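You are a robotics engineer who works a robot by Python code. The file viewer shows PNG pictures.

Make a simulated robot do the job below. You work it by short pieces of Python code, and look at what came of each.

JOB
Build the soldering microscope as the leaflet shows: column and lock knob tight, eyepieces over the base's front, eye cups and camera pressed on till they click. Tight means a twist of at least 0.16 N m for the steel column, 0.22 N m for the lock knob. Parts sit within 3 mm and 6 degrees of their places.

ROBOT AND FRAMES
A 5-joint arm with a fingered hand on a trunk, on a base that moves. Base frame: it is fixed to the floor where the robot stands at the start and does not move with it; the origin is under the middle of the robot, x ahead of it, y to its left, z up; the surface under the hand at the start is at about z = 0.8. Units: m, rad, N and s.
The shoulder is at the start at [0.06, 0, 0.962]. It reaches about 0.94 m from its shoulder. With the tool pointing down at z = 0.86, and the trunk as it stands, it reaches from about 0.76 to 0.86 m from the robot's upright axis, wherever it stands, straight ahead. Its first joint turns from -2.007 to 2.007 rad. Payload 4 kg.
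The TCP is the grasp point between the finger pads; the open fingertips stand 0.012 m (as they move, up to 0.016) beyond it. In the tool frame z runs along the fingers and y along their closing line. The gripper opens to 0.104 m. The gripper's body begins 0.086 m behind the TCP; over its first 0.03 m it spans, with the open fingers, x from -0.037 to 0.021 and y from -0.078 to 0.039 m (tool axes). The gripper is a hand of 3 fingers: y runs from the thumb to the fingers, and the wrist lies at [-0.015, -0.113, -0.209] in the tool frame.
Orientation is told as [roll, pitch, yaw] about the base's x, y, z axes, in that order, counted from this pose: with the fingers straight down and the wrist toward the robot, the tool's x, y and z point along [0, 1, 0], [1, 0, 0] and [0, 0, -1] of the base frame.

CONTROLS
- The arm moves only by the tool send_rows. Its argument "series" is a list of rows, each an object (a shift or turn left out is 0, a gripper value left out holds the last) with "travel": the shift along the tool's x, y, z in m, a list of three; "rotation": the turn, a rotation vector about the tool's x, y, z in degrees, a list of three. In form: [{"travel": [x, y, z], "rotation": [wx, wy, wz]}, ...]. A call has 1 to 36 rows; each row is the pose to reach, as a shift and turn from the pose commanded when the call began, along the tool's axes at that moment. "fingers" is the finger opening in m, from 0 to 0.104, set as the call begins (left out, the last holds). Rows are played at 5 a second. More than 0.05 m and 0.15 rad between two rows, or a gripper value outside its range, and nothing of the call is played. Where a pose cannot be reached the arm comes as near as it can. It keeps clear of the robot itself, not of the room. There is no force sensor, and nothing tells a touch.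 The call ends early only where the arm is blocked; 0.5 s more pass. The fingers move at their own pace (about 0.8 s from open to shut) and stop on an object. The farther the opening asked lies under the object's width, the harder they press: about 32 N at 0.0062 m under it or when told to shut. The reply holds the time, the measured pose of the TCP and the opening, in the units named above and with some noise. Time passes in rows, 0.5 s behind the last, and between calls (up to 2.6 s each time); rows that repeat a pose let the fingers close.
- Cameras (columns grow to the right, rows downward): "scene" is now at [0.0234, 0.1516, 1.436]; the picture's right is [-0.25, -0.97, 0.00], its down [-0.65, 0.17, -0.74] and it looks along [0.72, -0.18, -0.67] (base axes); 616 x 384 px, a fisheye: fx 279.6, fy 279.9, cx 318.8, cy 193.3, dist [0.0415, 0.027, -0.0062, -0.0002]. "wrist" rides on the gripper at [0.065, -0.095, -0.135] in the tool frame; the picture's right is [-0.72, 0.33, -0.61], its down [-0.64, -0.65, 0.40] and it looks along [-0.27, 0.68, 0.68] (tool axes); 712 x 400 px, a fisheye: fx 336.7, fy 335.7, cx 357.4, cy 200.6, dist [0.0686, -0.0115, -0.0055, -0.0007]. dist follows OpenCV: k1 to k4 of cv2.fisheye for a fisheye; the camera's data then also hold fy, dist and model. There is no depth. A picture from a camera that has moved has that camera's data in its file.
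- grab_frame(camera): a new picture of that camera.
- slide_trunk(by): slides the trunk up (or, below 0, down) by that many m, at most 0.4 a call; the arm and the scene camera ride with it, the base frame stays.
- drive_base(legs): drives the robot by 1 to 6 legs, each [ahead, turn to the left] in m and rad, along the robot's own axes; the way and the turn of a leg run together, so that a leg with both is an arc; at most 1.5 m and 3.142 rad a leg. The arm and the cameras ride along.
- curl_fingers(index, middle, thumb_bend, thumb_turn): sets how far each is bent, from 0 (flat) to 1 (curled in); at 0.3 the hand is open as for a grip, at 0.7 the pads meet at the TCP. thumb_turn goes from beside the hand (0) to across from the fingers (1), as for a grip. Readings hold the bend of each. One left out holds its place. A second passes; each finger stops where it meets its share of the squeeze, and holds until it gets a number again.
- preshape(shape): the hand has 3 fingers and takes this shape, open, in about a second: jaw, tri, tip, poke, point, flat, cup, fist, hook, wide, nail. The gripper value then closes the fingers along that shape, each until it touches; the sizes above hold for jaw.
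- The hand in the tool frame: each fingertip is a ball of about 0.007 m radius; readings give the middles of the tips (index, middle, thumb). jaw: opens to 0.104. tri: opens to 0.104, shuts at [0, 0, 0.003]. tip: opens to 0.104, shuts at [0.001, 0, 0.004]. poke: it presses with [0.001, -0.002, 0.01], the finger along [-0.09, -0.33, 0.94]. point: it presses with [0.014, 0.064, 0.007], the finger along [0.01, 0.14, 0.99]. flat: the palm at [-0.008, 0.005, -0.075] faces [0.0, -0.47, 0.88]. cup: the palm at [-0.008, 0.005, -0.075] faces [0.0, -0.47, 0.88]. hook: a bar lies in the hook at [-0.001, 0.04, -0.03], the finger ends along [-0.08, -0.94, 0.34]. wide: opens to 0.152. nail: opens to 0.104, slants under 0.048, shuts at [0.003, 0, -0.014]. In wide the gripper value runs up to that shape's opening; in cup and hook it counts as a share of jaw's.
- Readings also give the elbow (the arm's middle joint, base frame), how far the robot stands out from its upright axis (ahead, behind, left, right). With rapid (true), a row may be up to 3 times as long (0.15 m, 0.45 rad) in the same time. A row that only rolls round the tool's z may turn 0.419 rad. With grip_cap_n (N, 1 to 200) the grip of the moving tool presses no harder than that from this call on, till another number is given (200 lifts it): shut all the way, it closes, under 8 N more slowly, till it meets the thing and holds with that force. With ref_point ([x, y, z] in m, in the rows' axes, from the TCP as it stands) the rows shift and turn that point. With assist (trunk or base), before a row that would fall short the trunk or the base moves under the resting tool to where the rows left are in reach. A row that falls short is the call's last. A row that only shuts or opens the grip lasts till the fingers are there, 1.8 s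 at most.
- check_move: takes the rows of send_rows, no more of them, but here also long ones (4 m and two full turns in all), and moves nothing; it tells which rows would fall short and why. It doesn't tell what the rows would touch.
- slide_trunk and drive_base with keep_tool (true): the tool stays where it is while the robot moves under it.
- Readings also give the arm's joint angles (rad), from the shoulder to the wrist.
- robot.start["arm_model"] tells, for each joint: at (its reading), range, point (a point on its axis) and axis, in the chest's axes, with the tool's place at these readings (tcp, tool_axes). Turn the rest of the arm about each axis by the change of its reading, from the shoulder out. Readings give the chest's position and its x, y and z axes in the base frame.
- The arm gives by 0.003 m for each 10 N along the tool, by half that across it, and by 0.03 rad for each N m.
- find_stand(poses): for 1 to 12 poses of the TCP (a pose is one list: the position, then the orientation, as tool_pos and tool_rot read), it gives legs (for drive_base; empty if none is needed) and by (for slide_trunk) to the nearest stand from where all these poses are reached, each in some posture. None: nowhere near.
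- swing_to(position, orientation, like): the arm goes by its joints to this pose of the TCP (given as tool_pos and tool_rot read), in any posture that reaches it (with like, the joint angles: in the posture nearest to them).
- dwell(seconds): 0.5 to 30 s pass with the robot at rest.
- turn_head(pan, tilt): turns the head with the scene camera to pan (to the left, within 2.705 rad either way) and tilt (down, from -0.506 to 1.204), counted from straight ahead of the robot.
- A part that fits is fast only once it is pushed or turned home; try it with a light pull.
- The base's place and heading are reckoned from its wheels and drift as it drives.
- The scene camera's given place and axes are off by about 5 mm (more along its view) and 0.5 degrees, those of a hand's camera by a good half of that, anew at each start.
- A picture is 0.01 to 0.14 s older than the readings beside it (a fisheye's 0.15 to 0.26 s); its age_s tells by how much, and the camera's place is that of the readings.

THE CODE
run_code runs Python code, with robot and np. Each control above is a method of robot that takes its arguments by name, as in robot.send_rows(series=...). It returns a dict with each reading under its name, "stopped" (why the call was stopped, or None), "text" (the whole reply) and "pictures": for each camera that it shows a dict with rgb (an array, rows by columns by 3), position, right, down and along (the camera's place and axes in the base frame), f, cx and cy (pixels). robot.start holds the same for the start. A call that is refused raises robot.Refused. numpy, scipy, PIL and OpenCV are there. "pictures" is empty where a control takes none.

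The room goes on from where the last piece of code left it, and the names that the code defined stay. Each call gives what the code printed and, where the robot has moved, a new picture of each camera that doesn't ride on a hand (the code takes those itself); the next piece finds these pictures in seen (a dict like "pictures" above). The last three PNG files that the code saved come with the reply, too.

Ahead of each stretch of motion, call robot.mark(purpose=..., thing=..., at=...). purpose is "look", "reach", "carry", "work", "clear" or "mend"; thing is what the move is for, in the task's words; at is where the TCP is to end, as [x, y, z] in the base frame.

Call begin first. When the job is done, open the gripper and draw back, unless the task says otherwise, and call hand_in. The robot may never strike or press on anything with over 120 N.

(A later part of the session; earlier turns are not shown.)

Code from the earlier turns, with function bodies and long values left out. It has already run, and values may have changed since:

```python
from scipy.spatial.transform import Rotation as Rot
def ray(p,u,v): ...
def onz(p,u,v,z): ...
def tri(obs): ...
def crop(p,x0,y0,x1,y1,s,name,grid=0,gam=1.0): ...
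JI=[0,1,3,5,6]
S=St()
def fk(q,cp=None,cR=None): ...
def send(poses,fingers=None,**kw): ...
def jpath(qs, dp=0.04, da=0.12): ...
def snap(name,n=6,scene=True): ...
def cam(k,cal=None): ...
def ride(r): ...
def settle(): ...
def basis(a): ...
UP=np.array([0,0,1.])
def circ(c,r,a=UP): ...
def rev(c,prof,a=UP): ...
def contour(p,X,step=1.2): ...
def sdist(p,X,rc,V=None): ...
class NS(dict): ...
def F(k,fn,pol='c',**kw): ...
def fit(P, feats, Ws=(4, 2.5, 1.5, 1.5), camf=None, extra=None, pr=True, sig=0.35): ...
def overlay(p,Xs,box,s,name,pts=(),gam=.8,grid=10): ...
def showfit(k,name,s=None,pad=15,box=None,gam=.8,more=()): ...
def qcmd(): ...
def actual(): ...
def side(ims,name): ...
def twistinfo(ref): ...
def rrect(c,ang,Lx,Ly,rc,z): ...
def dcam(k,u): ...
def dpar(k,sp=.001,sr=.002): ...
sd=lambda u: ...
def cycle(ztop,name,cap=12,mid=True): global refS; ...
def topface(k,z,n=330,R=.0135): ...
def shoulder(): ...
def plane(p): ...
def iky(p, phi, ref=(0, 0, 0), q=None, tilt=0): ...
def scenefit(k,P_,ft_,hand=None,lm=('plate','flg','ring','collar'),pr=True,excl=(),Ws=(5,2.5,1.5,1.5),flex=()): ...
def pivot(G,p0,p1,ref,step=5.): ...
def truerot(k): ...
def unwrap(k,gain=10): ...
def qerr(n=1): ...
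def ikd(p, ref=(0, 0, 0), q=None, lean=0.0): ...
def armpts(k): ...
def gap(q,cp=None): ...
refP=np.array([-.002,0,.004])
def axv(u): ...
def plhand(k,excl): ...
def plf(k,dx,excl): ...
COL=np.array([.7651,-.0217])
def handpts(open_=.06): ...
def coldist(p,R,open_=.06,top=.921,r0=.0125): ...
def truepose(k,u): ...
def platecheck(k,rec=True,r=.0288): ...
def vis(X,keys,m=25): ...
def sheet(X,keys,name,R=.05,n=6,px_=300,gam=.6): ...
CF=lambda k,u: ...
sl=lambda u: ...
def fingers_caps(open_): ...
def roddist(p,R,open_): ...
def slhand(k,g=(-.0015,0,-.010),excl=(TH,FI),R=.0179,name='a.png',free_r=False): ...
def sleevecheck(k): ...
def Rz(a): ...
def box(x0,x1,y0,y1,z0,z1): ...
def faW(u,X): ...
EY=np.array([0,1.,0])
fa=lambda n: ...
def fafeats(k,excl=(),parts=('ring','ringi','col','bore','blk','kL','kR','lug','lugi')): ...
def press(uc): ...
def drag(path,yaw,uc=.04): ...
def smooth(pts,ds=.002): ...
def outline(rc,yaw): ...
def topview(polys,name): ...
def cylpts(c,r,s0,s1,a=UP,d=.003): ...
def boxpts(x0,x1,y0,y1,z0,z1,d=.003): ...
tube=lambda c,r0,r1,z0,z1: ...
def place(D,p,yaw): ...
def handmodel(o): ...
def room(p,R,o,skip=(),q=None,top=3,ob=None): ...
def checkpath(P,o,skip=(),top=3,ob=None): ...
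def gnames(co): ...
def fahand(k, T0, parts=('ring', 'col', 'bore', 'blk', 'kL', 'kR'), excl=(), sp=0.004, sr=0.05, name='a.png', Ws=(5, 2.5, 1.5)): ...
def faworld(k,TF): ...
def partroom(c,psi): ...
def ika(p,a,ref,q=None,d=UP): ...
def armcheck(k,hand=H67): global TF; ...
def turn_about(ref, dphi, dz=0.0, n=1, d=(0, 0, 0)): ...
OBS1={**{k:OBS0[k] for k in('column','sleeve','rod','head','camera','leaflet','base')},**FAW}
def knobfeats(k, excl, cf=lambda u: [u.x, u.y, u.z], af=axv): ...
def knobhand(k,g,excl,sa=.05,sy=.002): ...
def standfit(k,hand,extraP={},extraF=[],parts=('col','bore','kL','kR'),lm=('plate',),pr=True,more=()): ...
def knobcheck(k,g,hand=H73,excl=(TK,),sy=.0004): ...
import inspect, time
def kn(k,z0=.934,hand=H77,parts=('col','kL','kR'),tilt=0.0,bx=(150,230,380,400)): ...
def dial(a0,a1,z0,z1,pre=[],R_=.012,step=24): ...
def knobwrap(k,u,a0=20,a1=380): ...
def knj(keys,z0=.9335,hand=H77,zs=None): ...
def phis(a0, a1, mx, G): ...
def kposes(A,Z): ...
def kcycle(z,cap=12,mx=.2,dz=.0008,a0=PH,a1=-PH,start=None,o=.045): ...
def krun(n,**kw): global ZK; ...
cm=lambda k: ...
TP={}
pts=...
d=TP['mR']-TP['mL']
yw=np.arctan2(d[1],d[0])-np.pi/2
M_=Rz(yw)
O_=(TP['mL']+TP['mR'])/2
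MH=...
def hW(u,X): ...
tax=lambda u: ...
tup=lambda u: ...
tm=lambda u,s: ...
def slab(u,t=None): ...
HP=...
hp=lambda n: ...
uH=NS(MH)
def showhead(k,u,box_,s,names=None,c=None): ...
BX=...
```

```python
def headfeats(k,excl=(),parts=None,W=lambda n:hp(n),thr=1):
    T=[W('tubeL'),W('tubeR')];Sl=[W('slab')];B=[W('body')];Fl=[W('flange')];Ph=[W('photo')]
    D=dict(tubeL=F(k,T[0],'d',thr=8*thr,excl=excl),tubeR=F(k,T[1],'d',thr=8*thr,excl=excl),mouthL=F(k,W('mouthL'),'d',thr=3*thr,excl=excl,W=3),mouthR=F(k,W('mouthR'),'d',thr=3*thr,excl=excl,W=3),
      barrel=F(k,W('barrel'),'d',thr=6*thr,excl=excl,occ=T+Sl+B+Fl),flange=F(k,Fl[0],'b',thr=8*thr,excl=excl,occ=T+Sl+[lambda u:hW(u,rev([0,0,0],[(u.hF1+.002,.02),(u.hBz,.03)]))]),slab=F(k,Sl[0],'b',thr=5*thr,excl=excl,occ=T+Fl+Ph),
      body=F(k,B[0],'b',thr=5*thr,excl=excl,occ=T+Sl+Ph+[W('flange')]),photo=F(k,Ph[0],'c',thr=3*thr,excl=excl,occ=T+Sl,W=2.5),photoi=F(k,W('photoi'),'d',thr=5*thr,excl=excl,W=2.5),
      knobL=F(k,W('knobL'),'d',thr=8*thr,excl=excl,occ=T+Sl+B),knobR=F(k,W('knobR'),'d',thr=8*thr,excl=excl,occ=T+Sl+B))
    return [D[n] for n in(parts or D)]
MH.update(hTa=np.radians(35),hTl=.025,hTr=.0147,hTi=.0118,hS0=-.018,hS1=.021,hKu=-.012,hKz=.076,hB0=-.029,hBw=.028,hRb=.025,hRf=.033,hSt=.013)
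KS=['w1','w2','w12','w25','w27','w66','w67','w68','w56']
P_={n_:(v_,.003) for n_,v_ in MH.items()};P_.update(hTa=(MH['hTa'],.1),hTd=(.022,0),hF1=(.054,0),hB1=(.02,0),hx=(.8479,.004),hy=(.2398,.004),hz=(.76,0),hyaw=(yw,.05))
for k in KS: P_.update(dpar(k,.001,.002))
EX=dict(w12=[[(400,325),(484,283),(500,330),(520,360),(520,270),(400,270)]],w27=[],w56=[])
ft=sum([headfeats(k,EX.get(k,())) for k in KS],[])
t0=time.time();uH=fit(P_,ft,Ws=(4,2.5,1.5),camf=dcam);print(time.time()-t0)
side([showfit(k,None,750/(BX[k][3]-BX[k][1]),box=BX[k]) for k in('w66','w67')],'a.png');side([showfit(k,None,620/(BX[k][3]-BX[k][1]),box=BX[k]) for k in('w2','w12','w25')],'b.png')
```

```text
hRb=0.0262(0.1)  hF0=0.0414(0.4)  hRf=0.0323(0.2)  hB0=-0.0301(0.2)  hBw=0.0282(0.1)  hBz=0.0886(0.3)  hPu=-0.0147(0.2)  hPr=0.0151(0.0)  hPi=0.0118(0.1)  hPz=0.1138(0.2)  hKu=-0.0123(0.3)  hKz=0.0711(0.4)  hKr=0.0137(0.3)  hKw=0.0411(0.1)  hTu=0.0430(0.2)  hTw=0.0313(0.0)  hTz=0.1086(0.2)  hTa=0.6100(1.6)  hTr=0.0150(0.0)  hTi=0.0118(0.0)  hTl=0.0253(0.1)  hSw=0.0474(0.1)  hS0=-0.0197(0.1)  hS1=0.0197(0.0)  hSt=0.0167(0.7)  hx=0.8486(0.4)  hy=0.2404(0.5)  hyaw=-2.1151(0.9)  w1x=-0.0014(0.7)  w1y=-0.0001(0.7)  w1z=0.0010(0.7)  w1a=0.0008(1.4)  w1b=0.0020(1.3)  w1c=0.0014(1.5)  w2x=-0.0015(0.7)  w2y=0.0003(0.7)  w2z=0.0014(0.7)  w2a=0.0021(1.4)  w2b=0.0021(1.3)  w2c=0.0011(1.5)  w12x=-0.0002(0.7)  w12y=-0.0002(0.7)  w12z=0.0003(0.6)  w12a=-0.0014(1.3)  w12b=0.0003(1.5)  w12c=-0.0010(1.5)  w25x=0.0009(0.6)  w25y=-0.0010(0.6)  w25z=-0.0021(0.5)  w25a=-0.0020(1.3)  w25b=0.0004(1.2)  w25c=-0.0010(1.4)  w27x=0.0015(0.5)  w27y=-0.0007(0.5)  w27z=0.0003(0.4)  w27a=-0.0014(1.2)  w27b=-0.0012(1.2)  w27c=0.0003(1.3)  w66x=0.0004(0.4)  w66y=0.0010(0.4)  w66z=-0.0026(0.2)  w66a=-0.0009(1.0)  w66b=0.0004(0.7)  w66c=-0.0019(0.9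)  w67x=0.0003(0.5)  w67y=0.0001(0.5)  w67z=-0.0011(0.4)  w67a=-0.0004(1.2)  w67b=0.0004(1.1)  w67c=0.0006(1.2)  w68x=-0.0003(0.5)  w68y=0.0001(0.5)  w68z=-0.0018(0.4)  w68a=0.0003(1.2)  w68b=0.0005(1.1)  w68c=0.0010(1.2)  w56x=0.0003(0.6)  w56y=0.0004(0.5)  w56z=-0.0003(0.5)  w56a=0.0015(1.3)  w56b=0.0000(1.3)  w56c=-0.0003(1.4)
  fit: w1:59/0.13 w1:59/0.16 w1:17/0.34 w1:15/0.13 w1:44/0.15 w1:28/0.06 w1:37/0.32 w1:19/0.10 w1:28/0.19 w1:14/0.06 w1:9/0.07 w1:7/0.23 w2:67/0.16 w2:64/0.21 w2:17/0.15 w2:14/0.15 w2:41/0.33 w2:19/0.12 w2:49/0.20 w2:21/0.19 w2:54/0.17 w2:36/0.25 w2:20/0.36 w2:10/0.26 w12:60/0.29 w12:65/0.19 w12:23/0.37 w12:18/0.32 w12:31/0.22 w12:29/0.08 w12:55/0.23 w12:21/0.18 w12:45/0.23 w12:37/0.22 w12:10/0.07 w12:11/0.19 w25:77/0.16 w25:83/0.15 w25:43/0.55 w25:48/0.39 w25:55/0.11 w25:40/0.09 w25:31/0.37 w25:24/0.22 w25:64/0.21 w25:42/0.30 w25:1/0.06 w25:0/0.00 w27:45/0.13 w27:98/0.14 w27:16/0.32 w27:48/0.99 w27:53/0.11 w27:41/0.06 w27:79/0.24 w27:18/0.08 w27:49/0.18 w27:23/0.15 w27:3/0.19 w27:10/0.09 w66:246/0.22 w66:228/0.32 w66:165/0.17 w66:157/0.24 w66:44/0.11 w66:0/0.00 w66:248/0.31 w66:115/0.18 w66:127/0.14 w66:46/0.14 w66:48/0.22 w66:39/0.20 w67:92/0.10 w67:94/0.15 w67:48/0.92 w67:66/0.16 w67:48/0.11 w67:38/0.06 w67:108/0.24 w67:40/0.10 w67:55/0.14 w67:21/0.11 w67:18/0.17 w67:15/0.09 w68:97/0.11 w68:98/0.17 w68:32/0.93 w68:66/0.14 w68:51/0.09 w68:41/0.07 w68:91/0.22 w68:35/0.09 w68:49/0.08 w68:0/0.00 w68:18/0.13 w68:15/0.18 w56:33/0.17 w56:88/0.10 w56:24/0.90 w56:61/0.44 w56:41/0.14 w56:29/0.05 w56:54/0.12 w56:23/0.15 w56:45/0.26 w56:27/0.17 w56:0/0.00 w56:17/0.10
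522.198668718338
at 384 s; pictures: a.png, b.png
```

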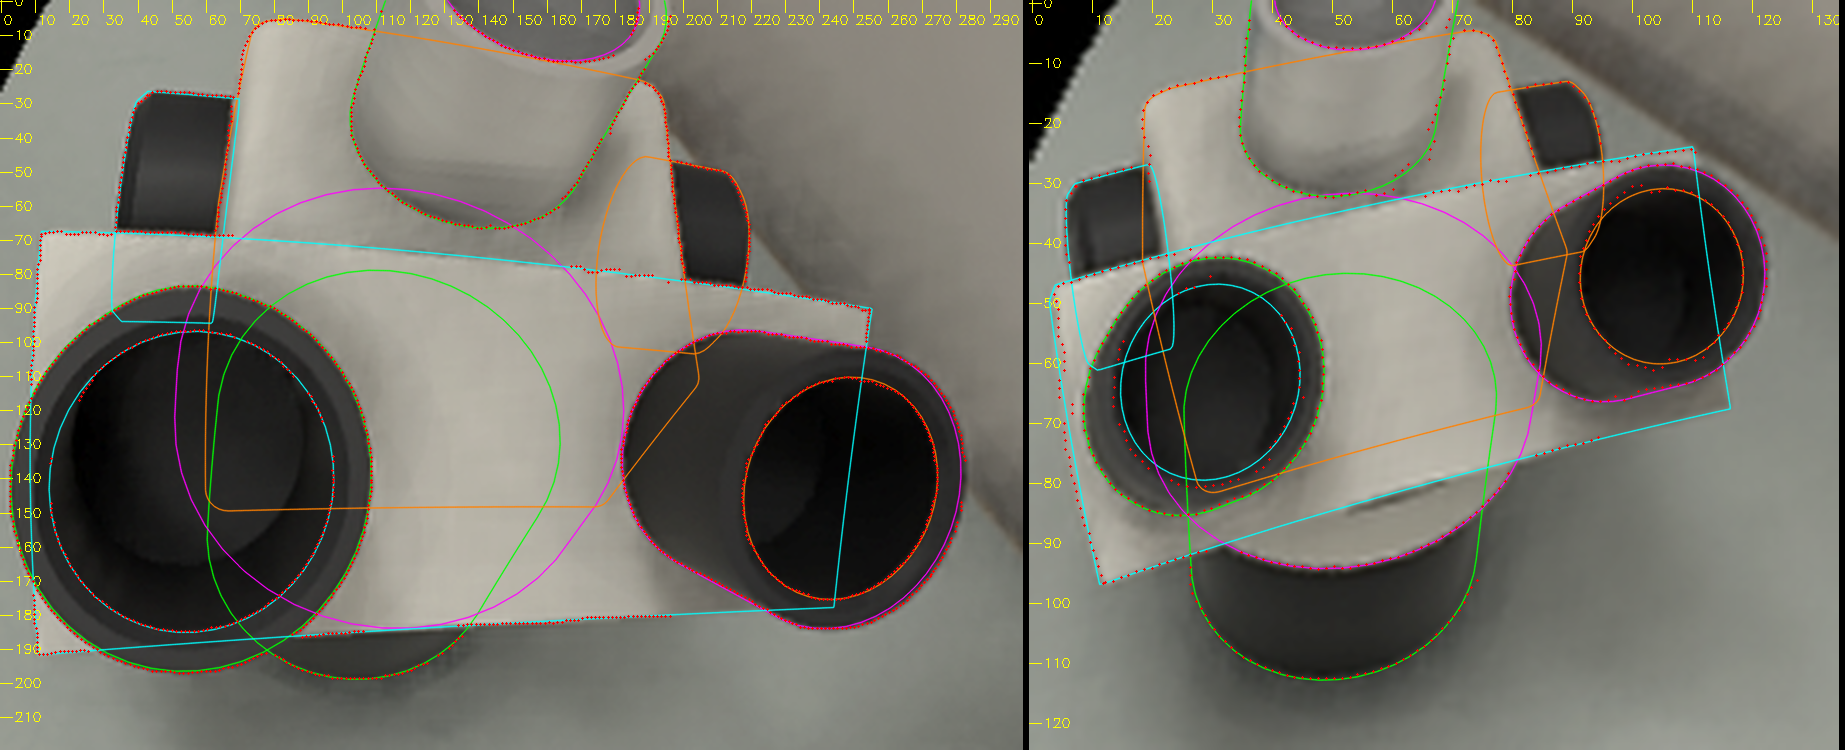

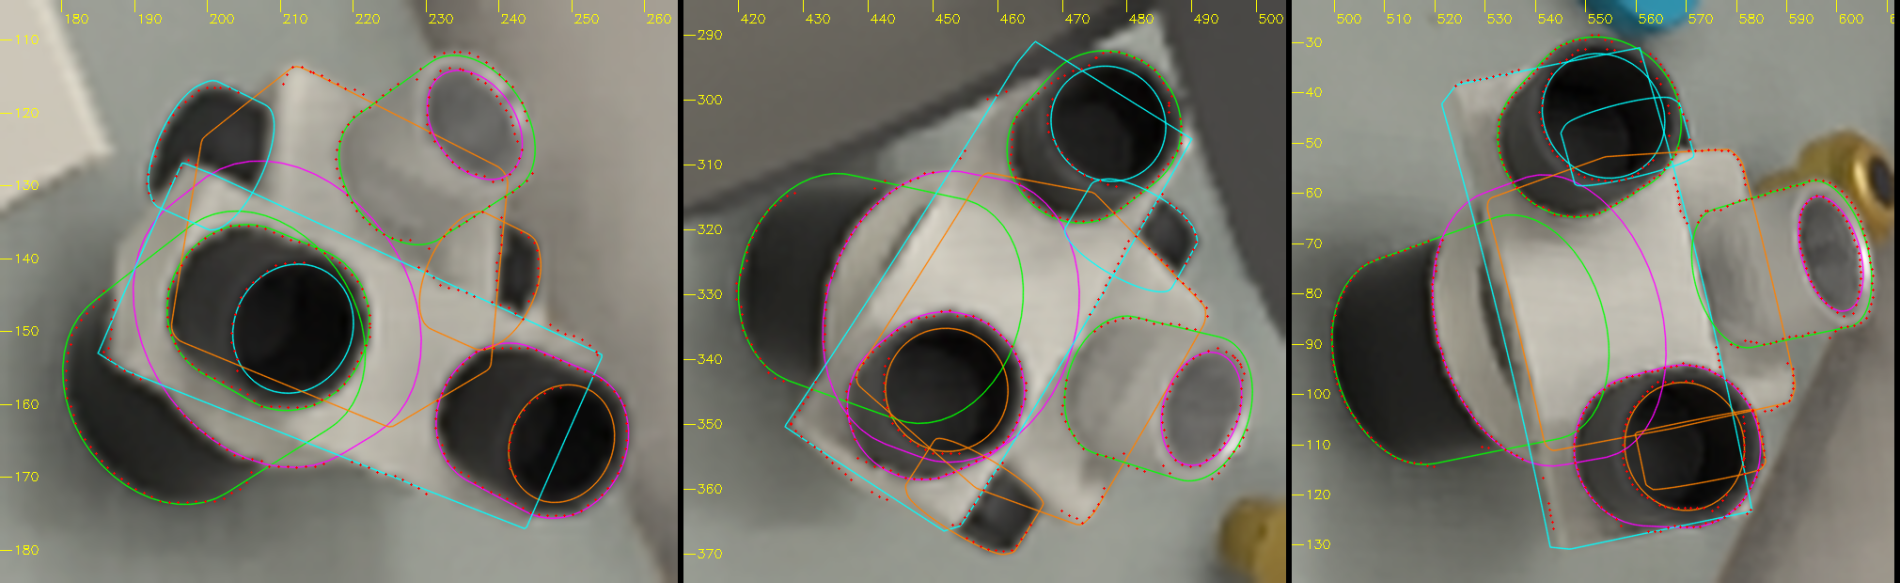

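```python
MH={n_:float(uH[n_]) for n_ in MH}
def headcloud(u,d=.0025):
    T=[]
    for s in(-1,1): T.append(cylpts(tm(u,s),u.hTr,-u.hTl,0,tax(u),d))
    c=np.array([u.hTu,0,u.hTz])-u.hTl*tax(u);g=lambda a,b:np.linspace(a,b,int(abs(b-a)/d)+2)
    Sl=np.array([c+a*tup(u)+[0,w,0]-t*tax(u) for a in g(u.hS0,u.hS1) for w in g(-u.hSw,u.hSw) for t in(0,.003,.006,.01,.017)])
    Bd=np.array([[x,y,z] for x in g(u.hB0,.02) for y in g(-u.hBw,u.hBw) for z in g(.05,u.hBz) if abs(y)>u.hBw-1e-4 or z>u.hBz-1e-4 or x<u.hB0+1e-4])
    D=dict(tubes=np.vstack(T),slab=Sl,body=Bd,photo=cylpts([u.hPu,0,0],u.hPr,u.hBz,u.hPz,UP,d),hknobs=cylpts([u.hKu,0,u.hKz],u.hKr,-u.hKw,u.hKw,EY,d),barrel=np.vstack([cylpts([0,0,0],u.hRb,0,u.hF0),cylpts([0,0,0],u.hRf,u.hF0,u.hF1)]))
    return {k:hW(u,v) for k,v in D.items()}
def hpose(x,y,z,yaw): u=NS(MH);u.update(hx=x,hy=y,hz=z,hyaw=yaw);return u
OBS2={k:v for k,v in OBS1.items() if k!='head'};OBS2['knob']=cylpts([COL[0],COL[1],0],.0192,.908,.9285)
h0=hpose(.8486,.2404,.7625,uH.hyaw);h1=hpose(.8486,.2404,.7625,np.radians(194.7))
q=S.q.copy()
for hh,ph in((h0,22),(h1,-22)):
    G=hW(hh,[MH['hPu'],0,.101]);q=iky(G,np.radians(ph),refP,q);ob={**OBS2,**headcloud(hh)}
    for o in(.05,.028): print(ph,o,room(*fk(q),o,('photo',),q,5,ob))
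    print(gap(q),q.round(2))
ob={**OBS2,**headcloud(h1)}
for z in(.074,.078):
    G=hW(h1,[.0073,0,z]);q=iky(G,np.radians(4.3),refP,q)
    for o in(.095,.075): print(z,o,room(*fk(q),o,(),q,6,ob))
    print(gap(q),q.round(2))
h2=hpose(.665,.0095,.883-.0414,np.radians(163.5));G=hW(h2,[.0073,0,.076]);q=iky(G,np.radians(4.3),refP,q);print(room(*fk(q),.095,(),q,6,OBS2),gap(q),q.round(2))
q=iky(G+[0,0,.06],np.radians(4.3),refP,q);print(q.round(2))
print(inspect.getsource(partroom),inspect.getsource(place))
```

```text
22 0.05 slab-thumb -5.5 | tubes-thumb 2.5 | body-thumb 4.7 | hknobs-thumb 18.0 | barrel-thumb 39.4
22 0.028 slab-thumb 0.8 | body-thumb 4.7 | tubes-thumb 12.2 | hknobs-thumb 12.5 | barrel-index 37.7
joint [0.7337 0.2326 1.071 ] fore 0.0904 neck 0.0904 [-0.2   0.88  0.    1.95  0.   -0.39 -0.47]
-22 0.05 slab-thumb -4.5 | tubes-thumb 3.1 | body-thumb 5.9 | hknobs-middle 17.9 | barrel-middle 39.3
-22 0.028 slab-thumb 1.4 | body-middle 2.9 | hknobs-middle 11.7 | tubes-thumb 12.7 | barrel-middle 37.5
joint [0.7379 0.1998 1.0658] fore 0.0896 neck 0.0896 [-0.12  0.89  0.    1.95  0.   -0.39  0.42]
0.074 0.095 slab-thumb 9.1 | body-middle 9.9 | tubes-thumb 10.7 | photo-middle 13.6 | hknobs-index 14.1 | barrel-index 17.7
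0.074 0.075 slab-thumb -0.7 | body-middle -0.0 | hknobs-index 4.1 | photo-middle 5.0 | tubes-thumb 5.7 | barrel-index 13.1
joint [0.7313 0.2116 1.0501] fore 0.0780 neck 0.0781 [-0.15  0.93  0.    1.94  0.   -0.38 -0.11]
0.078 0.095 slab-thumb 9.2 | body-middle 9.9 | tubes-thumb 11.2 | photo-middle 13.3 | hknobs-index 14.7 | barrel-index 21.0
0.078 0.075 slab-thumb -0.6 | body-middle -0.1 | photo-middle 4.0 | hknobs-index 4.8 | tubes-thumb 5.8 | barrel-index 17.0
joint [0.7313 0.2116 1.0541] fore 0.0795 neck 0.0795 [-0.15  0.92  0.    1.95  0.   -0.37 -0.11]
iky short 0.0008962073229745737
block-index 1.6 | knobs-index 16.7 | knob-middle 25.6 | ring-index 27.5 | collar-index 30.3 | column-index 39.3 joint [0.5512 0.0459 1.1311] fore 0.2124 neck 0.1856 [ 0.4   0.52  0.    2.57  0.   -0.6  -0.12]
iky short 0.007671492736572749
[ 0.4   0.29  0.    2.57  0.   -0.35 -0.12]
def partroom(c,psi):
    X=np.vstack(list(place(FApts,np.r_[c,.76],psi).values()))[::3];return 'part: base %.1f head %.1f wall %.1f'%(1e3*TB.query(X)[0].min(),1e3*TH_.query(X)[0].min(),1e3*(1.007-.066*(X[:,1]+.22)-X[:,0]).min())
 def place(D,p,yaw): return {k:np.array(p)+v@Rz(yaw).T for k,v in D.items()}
at 384 s; pictures: none, as the robot has not moved
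```

```python
import io,contextlib
ab=np.array([np.cos(np.radians(163.5)),np.sin(np.radians(163.5)),0])
dT=-(Rz(h2.hyaw)@tax(h2))
cp0=S.cp.copy();qn=np.array([0,.8,0,2.,0,-.4,0])
def tryik(f):
    b=io.StringIO()
    with contextlib.redirect_stdout(b): q=f()
    return q,b.getvalue().strip()
try:
  for up in(0,.08,.14,.2):
    S.cp=cp0+[0,0,up];print('== trunk',up)
    L=dict(headpick=lambda:iky(hW(h1,[.0073,0,.076]),.075,refP,qn),headhi=lambda:iky(hW(h2,[.0073,0,.076+.06]),.075,refP,qn),headlo=lambda:iky(hW(h2,[.0073,0,.076]),.075,refP,qn),
      ep1=lambda:iky([.829,-.168,.795],0,refP,qn),ep2=lambda:iky([.7228,.476,.795],0,refP,qn),cup1=lambda:iky([.755,-.172,.77],0,refP,qn),cup2=lambda:iky([.82,.53,.77],0,refP,qn),adp=lambda:iky([.917,.405,.79],0,refP,qn),camp=lambda:iky([.936,-.137,.783],0,refP,qn),
      adI=lambda:iky(hW(h2,[-.0147,0,.155]),0,refP,qn),camI=lambda:iky(hW(h2,[-.0147,0,.19]),0,refP,qn))
    for s,n_ in((-1,'L'),(1,'R')):
        for r7 in(3.,-3.): L['ins%s%+d'%(n_,r7)]=lambda s=s,r7=r7:ika(hW(h2,tm(h2,s))-dT*.035,[0,0,1],refP,np.array([.3,.4,0,2.2,0,.5,r7]),dT)
        L['insU'+n_]=lambda s=s:ika(hW(h2,tm(h2,s))-dT*.035,[0,0,1],refP,np.array([.3,.8,0,2.4,0,-1.5,0]),dT)
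    for n_,f in L.items(): q,msg=tryik(f);print(n_,q[JI].round(2),gap(q)[-24:],msg)
finally: S.cp=cp0
```

```text
== trunk 0
headpick [-0.15  0.92  1.95 -0.38 -0.11]  fore 0.0787 neck 0.0787 
headhi [ 0.4   0.29  2.57 -0.35 -0.12]  fore 0.2474 neck 0.2106 iky short 0.007671282629408638
headlo [ 0.4   0.52  2.57 -0.6  -0.12]  fore 0.2124 neck 0.1856 iky short 0.0008960405154867512
ep1 [ 0.58  1.12  1.64 -0.26 -0.03]  fore 0.2974 neck 0.3207 
ep2 [-0.65  1.04  1.91 -0.45 -0.03]  fore 0.0086 neck 0.0167 
cup1 [ 0.65  1.12  1.82 -0.44 -0.03]  fore 0.2969 neck 0.3117 
cup2 [-0.62  1.24  1.44 -0.18 -0.02]  fore 0.0634 neck 0.1029 
adp [-0.38  1.22  1.38 -0.11 -0.02]  fore 0.1250 neck 0.1697 
camp [ 0.45  1.29  1.24 -0.04 -0.02]  fore 0.2737 neck 0.3414 
adI [ 0.4   0.24  2.54 -0.29 -0.04]  fore 0.2590 neck 0.2222 
camI [ 0.4   0.12  2.53 -0.16 -0.04]  fore 0.2851 neck 0.2443 
insL+3 [0.31 0.22 2.53 0.43 3.  ]  fore 0.2480 neck 0.1985 ika short 0.023264075375921036
insL-3 [ 0.21  0.23  2.52  0.43 -3.  ]  fore 0.2325 neck 0.1789 ika short 0.009782713020072878
insUL [ 0.33  1.22  2.57 -2.01  0.05]  fore 0.1987 neck 0.1922 ika short 0.07861362551976947
insR+3 [0.47 0.23 2.51 0.44 2.99]  fore 0.2775 neck 0.2340 
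insR-3 [ 0.37  0.23  2.51  0.44 -3.  ]  fore 0.2580 neck 0.2108 ika short 0.034081862742286854
insUR [ 0.53  1.22  2.57 -2.01  0.22]  fore 0.2341 neck 0.2313 ika short 0.07739494983189477
== trunk 0.08
headpick [-0.15  1.15  1.82 -0.47 -0.11]  fore 0.0787 neck 0.0787 
headhi [ 0.4   0.61  2.55 -0.66 -0.12]  fore 0.2483 neck 0.2102 
headlo [ 0.4   0.84  2.47 -0.81 -0.12]  fore 0.2127 neck 0.1856 
ep1 [ 0.58  1.33  1.47 -0.31 -0.03]  fore 0.3014 neck 0.3207 
ep2 [-0.65  1.26  1.76 -0.52 -0.03]  fore 0.0079 neck 0.0167 
cup1 [ 0.65  1.34  1.64 -0.49 -0.03]  fore 0.2995 neck 0.3117 
cup2 [-0.62  1.46  1.24 -0.21 -0.02]  fore 0.0655 neck 0.1029 
adp [-0.38  1.44  1.2  -0.14 -0.02]  fore 0.1286 neck 0.1697 
camp [ 0.45  1.52  1.03 -0.05 -0.02]  fore 0.2759 neck 0.3414 
adI [ 0.4   0.54  2.5  -0.55 -0.04]  fore 0.2590 neck 0.2222 
camI [ 0.4   0.41  2.53 -0.44 -0.04]  fore 0.2851 neck 0.2443 
insL+3 [0.31 0.51 2.5  0.16 3.  ]  fore 0.2480 neck 0.1985 ika short 0.02326412264185811
insL-3 [ 0.21  0.52  2.49  0.17 -3.  ]  fore 0.2325 neck 0.1789 ika short 0.009782708914456347
insUL [ 0.33  1.31  2.57 -2.01  0.04]  fore 0.2291 neck 0.1983 ika short 0.03432599752783416
insR+3 [0.47 0.52 2.48 0.18 2.99]  fore 0.2775 neck 0.2340 
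insR-3 [ 0.37  0.52  2.48  0.17 -3.  ]  fore 0.2580 neck 0.2108 ika short 0.03408189676279429
insUR [ 0.55  1.32  2.57 -2.01  0.24]  fore 0.2580 neck 0.2352 ika short 0.03320128226104657
== trunk 0.14
headpick [-0.15  1.32  1.68 -0.51 -0.11]  fore 0.0787 neck 0.0787 
headhi [ 0.4   0.84  2.47 -0.81 -0.12]  fore 0.2483 neck 0.2102 
headlo [ 0.4   1.06  2.35 -0.92 -0.12]  fore 0.2127 neck 0.1856 
ep1 [ 0.58  1.51  1.31 -0.32 -0.03]  fore 0.3019 neck 0.3207 
ep2 [-0.65  1.44  1.6  -0.54 -0.03]  fore 0.0077 neck 0.0167 
cup1 [ 0.65  1.52  1.48 -0.5  -0.03]  fore 0.2997 neck 0.3117 
cup2 [-0.62  1.65  1.04 -0.19 -0.02]  fore 0.0641 neck 0.1029 
adp [-0.38  1.63  0.99 -0.12 -0.02]  fore 0.1269 neck 0.1697 
camp [ 0.45  1.72  0.78 -0.01 -0.02]  fore 0.2699 neck 0.3414 
adI [ 0.4   0.77  2.43 -0.71 -0.04]  fore 0.2590 neck 0.2222 
camI [ 0.4   0.64  2.48 -0.62 -0.04]  fore 0.2851 neck 0.2443 
insL+3 [ 0.31  0.74  2.44 -0.    3.  ]  fore 0.2480 neck 0.1985 ika short 0.02326409895415872
insL-3 [ 0.21  0.74  2.43  0.01 -3.  ]  fore 0.2325 neck 0.1789 ika short 0.00978270638019309
insUL [ 0.33  1.39  2.55 -2.01  0.03]  fore 0.2559 neck 0.2133 ika short 0.010714647096239338
insR+3 [0.47 0.74 2.42 0.02 2.99]  fore 0.2775 neck 0.2340 
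insR-3 [ 0.37  0.74  2.42  0.02 -3.  ]  fore 0.2580 neck 0.2108 ika short 0.034081888346034206
insUR [ 0.56  1.4   2.54 -2.01  0.25]  fore 0.2794 neck 0.2469 ika short 0.003841329149309125
== trunk 0.2
headpick [-0.15  1.49  1.52 -0.52 -0.11]  fore 0.0787 neck 0.0787 
headhi [ 0.4   1.06  2.35 -0.92 -0.12]  fore 0.2483 neck 0.2102 
headlo [ 0.4   1.25  2.21 -0.97 -0.12]  fore 0.2127 neck 0.1856 
ep1 [ 0.58  1.7   1.09 -0.29 -0.03]  fore 0.2998 neck 0.3207 
ep2 [-0.65  1.61  1.41 -0.53 -0.03]  fore 0.0078 neck 0.0167 
cup1 [ 0.65  1.7   1.26 -0.47 -0.03]  fore 0.2984 neck 0.3117 
cup2 [-0.62  1.88  0.72 -0.11 -0.02]  fore 0.0578 neck 0.1029 
adp [-0.38  1.87  0.67 -0.04 -0.02]  fore 0.1174 neck 0.1697 
camp [ 0.45  2.09  0.21  0.19 -0.02]  fore 0.2397 neck 0.3370 iky short 0.0036370826613993934
adI [ 0.4   0.98  2.33 -0.82 -0.04]  fore 0.2590 neck 0.2222 
camI [ 0.4   0.86  2.4  -0.76 -0.04]  fore 0.2851 neck 0.2443 
insL+3 [ 0.31  0.95  2.34 -0.12  3.  ]  fore 0.2480 neck 0.1985 ika short 0.023264068862703192
insL-3 [ 0.21  0.95  2.33 -0.11 -3.  ]  fore 0.2325 neck 0.1789 ika short 0.009782709116064978
insUL [ 0.33  1.57  2.37 -2.01  0.03]  fore 0.2553 neck 0.2133 ika short 0.010267359209673255
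insR+3 [ 0.47  0.95  2.32 -0.1   2.99]  fore 0.2775 neck 0.2340 
insR-3 [ 0.37  0.95  2.32 -0.1  -3.  ]  fore 0.2580 neck 0.2108 ika short 0.0340818595319146
insUR [ 0.56  1.58  2.36 -2.01  0.25]  fore 0.2793 neck 0.2470 ika short 0.003335144424236969
at 384 s; pictures: none, as the robot has not moved
```

```python
robot.mark(purpose='clear',thing='lock knob',at=(S.Cp+[0,0,.11]).tolist())
ride(robot.slide_trunk(by=.11));snap('86')
G0=hW(h0,[MH['hPu'],0,.104]);q0=qcmd();qh=iky(G0+[0,0,.04],np.radians(6),refP,q0)
qm=iky((S.Cp+G0)/2*[1,1,0]+[0.012,0,1.0],np.radians(-10),refP,q0)
P=jpath([q0,qm,qh]);ob={**OBS2,**headcloud(h0)};checkpath(P,.045,ob=ob)
```

```text
t 386.1 stop None pos [0.7664, -0.0226, 1.0326] rpy [0.381, 0.002, -0.871] open 0.0081 bend [0.5, 0.5, 0.82, 1.0] q [0.426, 0.663, 0.0, 2.299, 0.0, -0.552, 0.588] chest [0.2536, 0.1409, 1.3192] xyh [0.2531, 0.1411, 0.014]
  err mm [-2.7  1.8 -0.3]
[ 0.772 -0.013  1.031] knob-middle 87.7 | column-middle 97.6 | collar-middle 108.0
[0.779 0.01  1.026] knob-middle 83.3 | column-middle 93.6 | collar-middle 103.5
[0.786 0.032 1.021] knob-middle 82.9 | column-middle 95.8 | collar-middle 102.0
[0.795 0.055 1.015] knob-middle 89.9 | column-middle 105.0 | collar-middle 106.6
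[0.806 0.078 1.01 ] knob-middle 104.7 | knobs-thumb 117.9 | collar-middle 118.3
[0.818 0.102 1.006] wall-index 106.5 | knob-middle 126.0 | leaflet-cam 127.1
[0.831 0.127 1.002] wall-index 90.5 | leaflet-cam 121.7 | tubes-index 128.8
[0.842 0.154 0.991] wall-index 77.3 | tubes-index 107.1 | leaflet-cam 113.5
[0.849 0.183 0.973] wall-index 67.8 | tubes-index 84.1 | photo-index 99.1
[0.854 0.212 0.949] wall-middle 60.6 | tubes-thumb 62.9 | photo-index 66.3
[0.856 0.241 0.923] tubes-thumb 37.0 | photo-index 37.1 | slab-thumb 50.9
[0.855 0.255 0.91 ] photo-index 26.1 | tubes-thumb 30.0 | slab-thumb 38.1
at 386 s; pictures: scene, w.png
```

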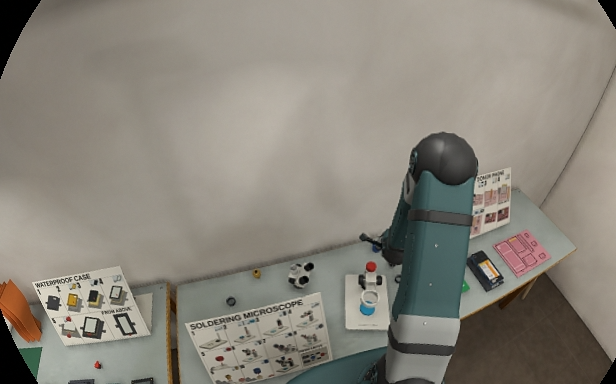

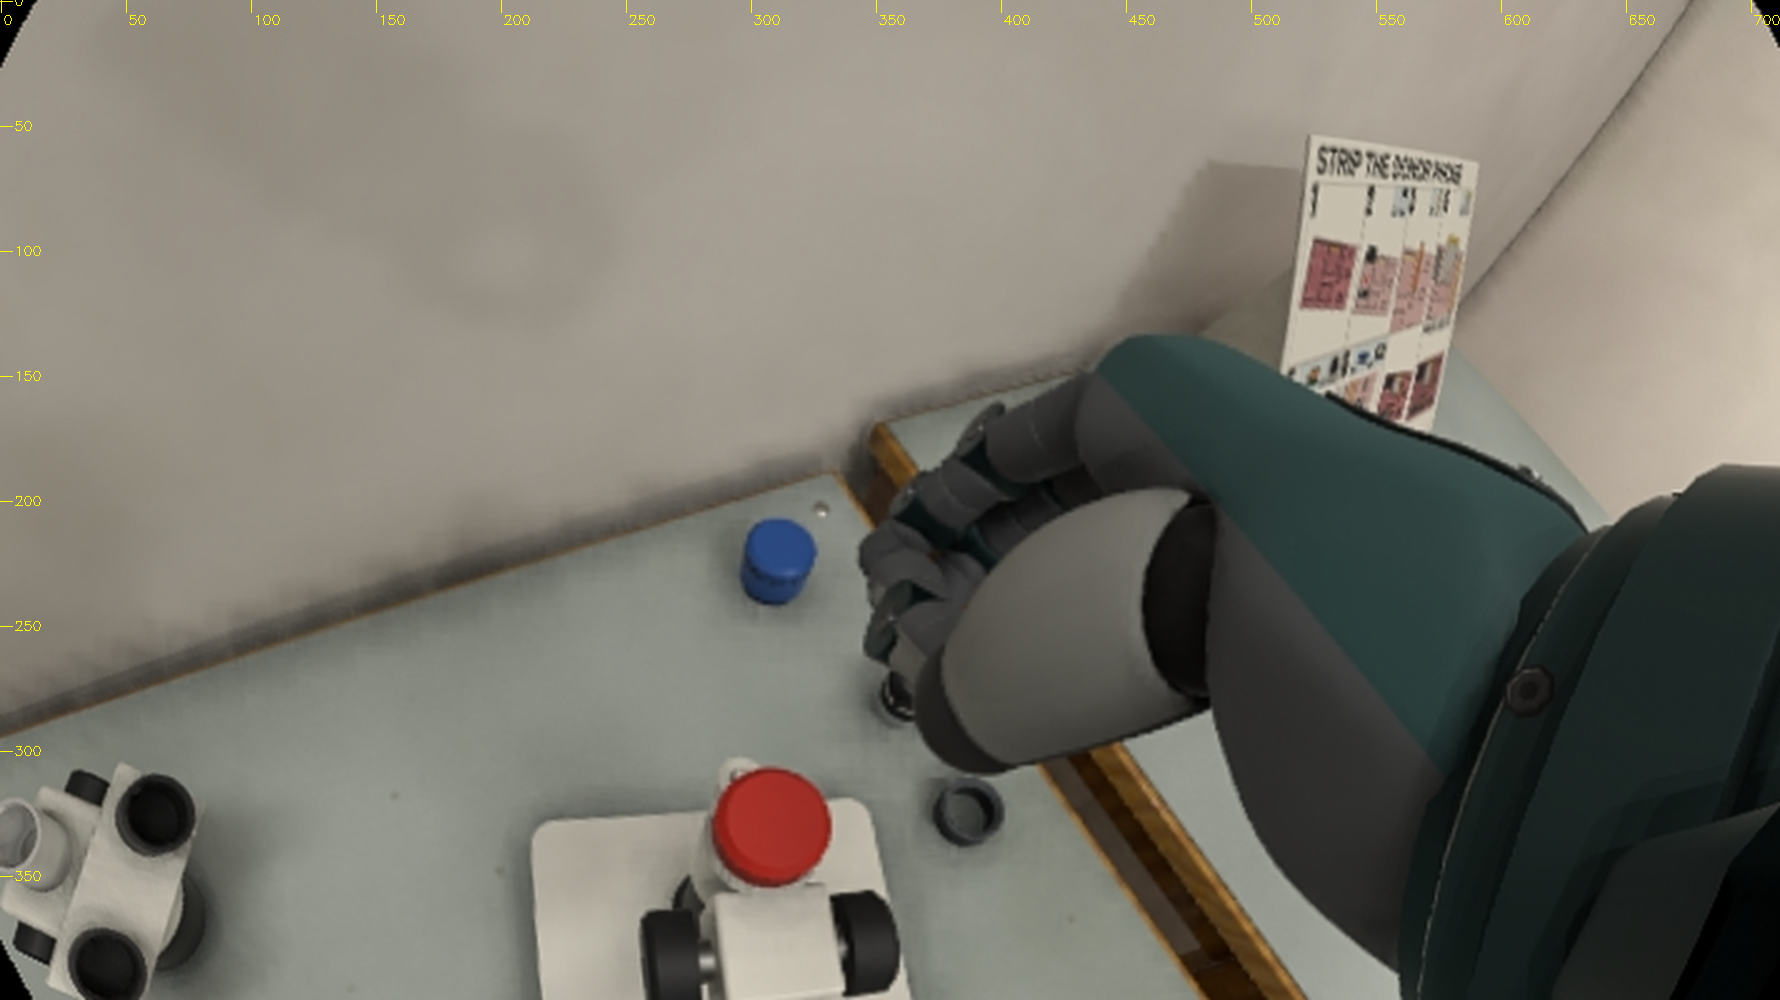

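```python
robot.mark(purpose='reach',thing='head',at=P[-1][0].tolist())
r=send(P,fingers=.044);settle();snap('87');twistinfo(refP)
```

```text
t 389.0 stop None pos [0.8525, 0.257, 0.9111] rpy [-0.084, -0.003, 0.303] open 0.0426 bend [0.53, 0.53, 0.54, 1.0] q [-0.182, 1.054, 0.0, 1.836, 0.0, -0.401, -0.14] chest [0.2535, 0.1408, 1.3192] xyh [0.2531, 0.1411, 0.014]
  err mm [-3.   1.8  0.8] deg [ 0.35 -0.07 -0.22]
ref [0.8528 0.2549 0.9082] err mm [-3.4  2.   1.7] rot err mrad [ 4.5  0.8 -0.5] dq7 0.008
t 389.5 bend [0.53, 0.53, 0.54, 1.0] open 0.0426 tips [[0.0061, 0.0299, 0.0042], [-0.0109, 0.0293, 0.0038], [0.0, -0.0311, 0.0034]] h [ 0.0214  0.0211 -0.0269] v [ 0.0214  0.0207 -0.016 ]
at 389 s; pictures: scene, w.png
```

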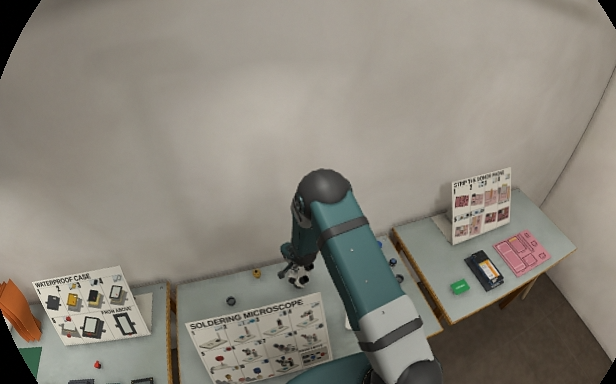

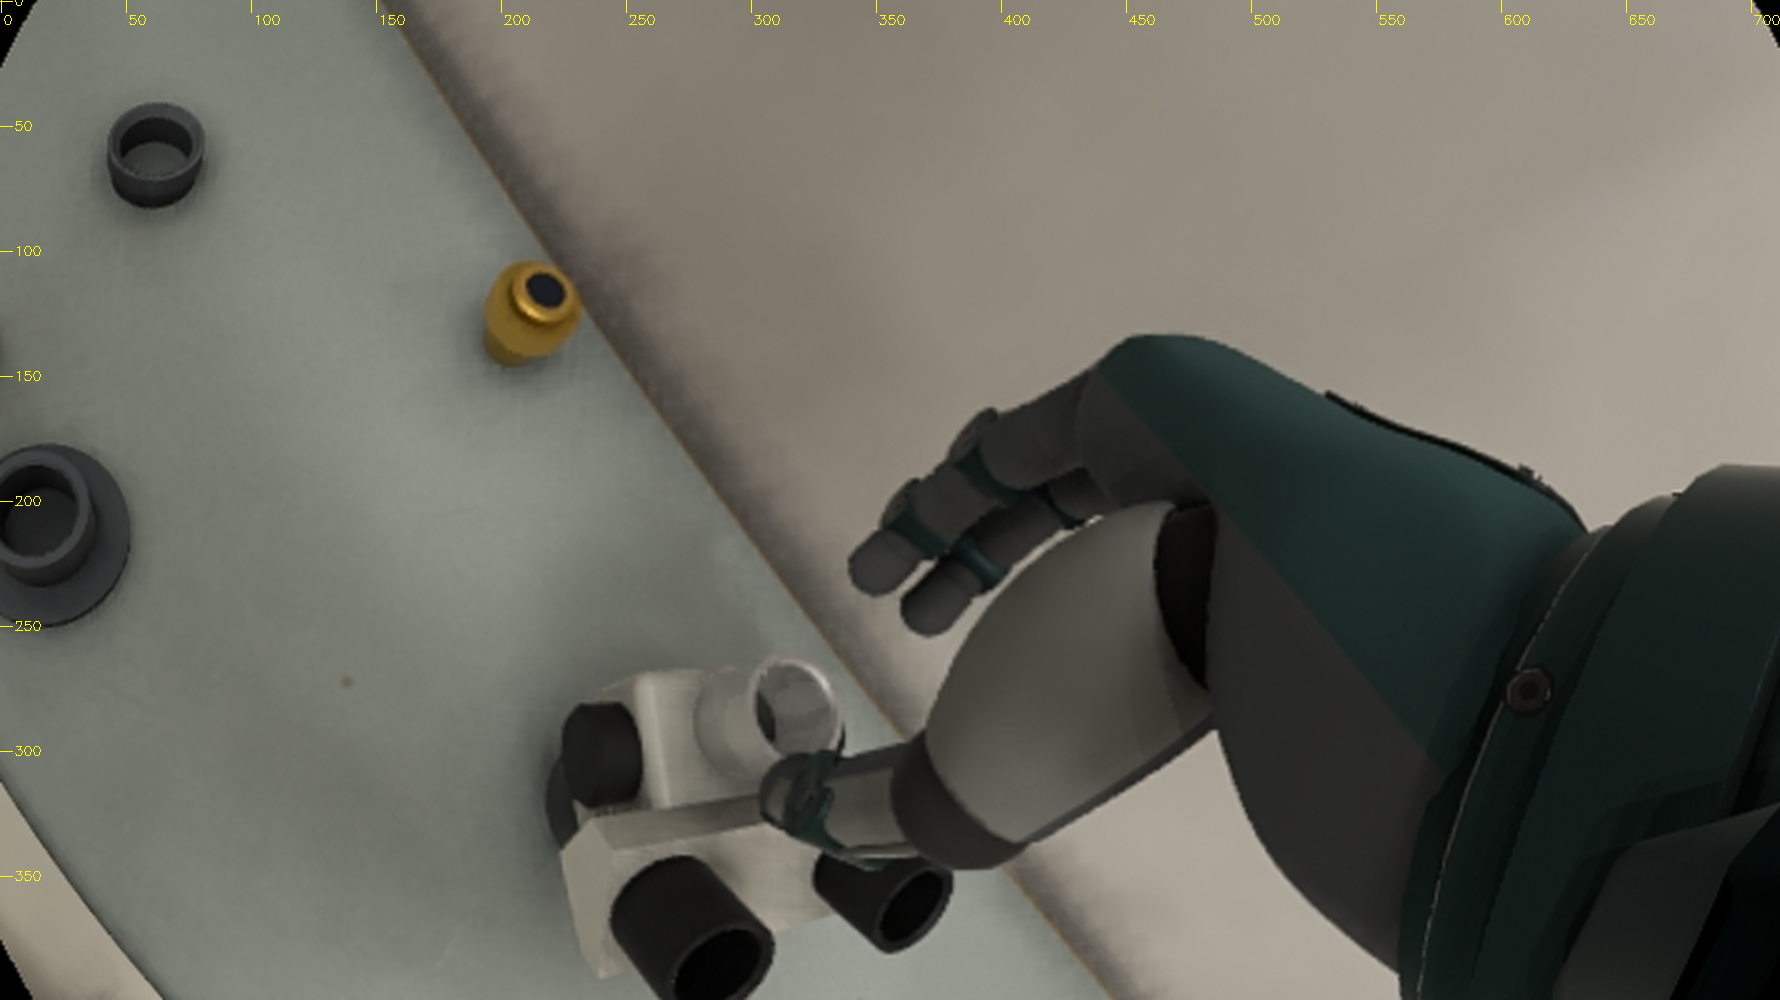

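```python
H87=[(301,312),(310,298),(335,297),(356,295),(368,280),(380,250),(420,205),(712,170),(712,400),(560,400),(480,295),(400,350),(350,350),(320,338),(302,328)]
def headfit(k,g,excl,parts=None,free={},sig=(.003,.003,.003,.04),tilt=0,camf=None,Ws=(5,2.5,1.5),pr=True,thr=1):
    P={n_:(v_,0) for n_,v_ in MH.items()};P.update(hx=(g.hx,sig[0]),hy=(g.hy,sig[1]),hz=(g.hz,sig[2]),hyaw=(g.hyaw,sig[3]),hta=(g.get('hta',0),tilt),htb=(g.get('htb',0),tilt));P.update({n_:(MH[n_],s_) for n_,s_ in free.items()})
    return fit(P,headfeats(k,excl,parts,thr=thr),Ws=Ws,camf=camf,pr=pr)
t0=time.time();u=headfit('w87',h0,[H87],parts=('tubeL','tubeR','mouthL','mouthR','barrel','slab','body','photo','photoi','knobL'),free=dict(hKr=.001,hKz=.001,hKu=.001,hSt=.004));print(time.time()-t0)
showfit('w87','a.png',box=(200,250,400,400))
p,R=actual();X=hW(u,[u.hPu,0,u.hPz]);print('photo top',X,'in tool',(X-p)@R)
```

```text
hKu=-0.0121(0.3)  hKz=0.0718(0.5)  hKr=0.0135(0.4)  hSt=0.0217(0.5)  hx=0.8486(0.1)  hy=0.2380(0.1)  hz=0.7629(0.2)  hyaw=-2.1130(1.1)
  fit: w87:121/0.36 w87:68/0.26 w87:61/0.30 w87:56/0.22 w87:35/0.21 w87:34/0.32 w87:8/0.83 w87:65/0.26 w87:55/0.14 w87:22/0.21
4.848078727722168
photo top [0.8561 0.2505 0.8767] in tool [-0.0045  0.0018  0.0358]
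at 389 s; pictures: a.png
```

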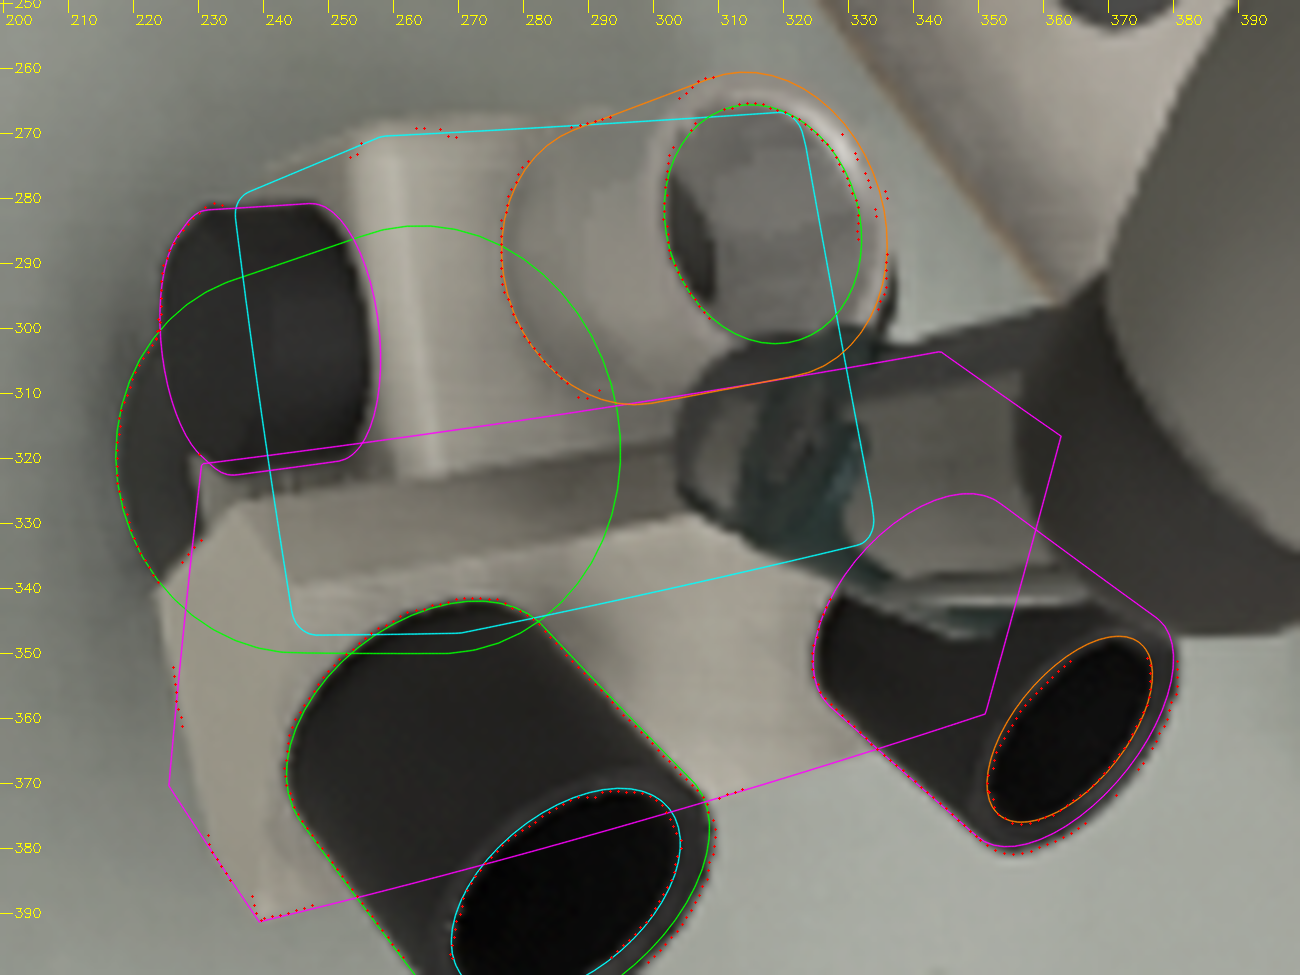

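```python
c=cam('w87');Mh=Rz(u.hyaw);o_=np.array([u.hx,u.hy,u.hz])
for x,y in[(239.3,391),(244.5,340),(237,326.5),(223,341),(232,381)]:
    d=ray(c,x,y)@Mh;p_=(c['position']-o_)@Mh;print((p_+d*(-MH['hSw']-p_[1])/d[1]).round(4))
crop(c,205,255,345,400,9,'a.png',10,.7);u87=u
```

```text
[ 0.0445 -0.0474  0.0766]
[ 0.0122 -0.0474  0.0981]
[ 0.0039 -0.0474  0.0903]
[ 0.0123 -0.0474  0.0633]
[ 0.0388 -0.0474  0.0674]
at 389 s; pictures: a.png
```

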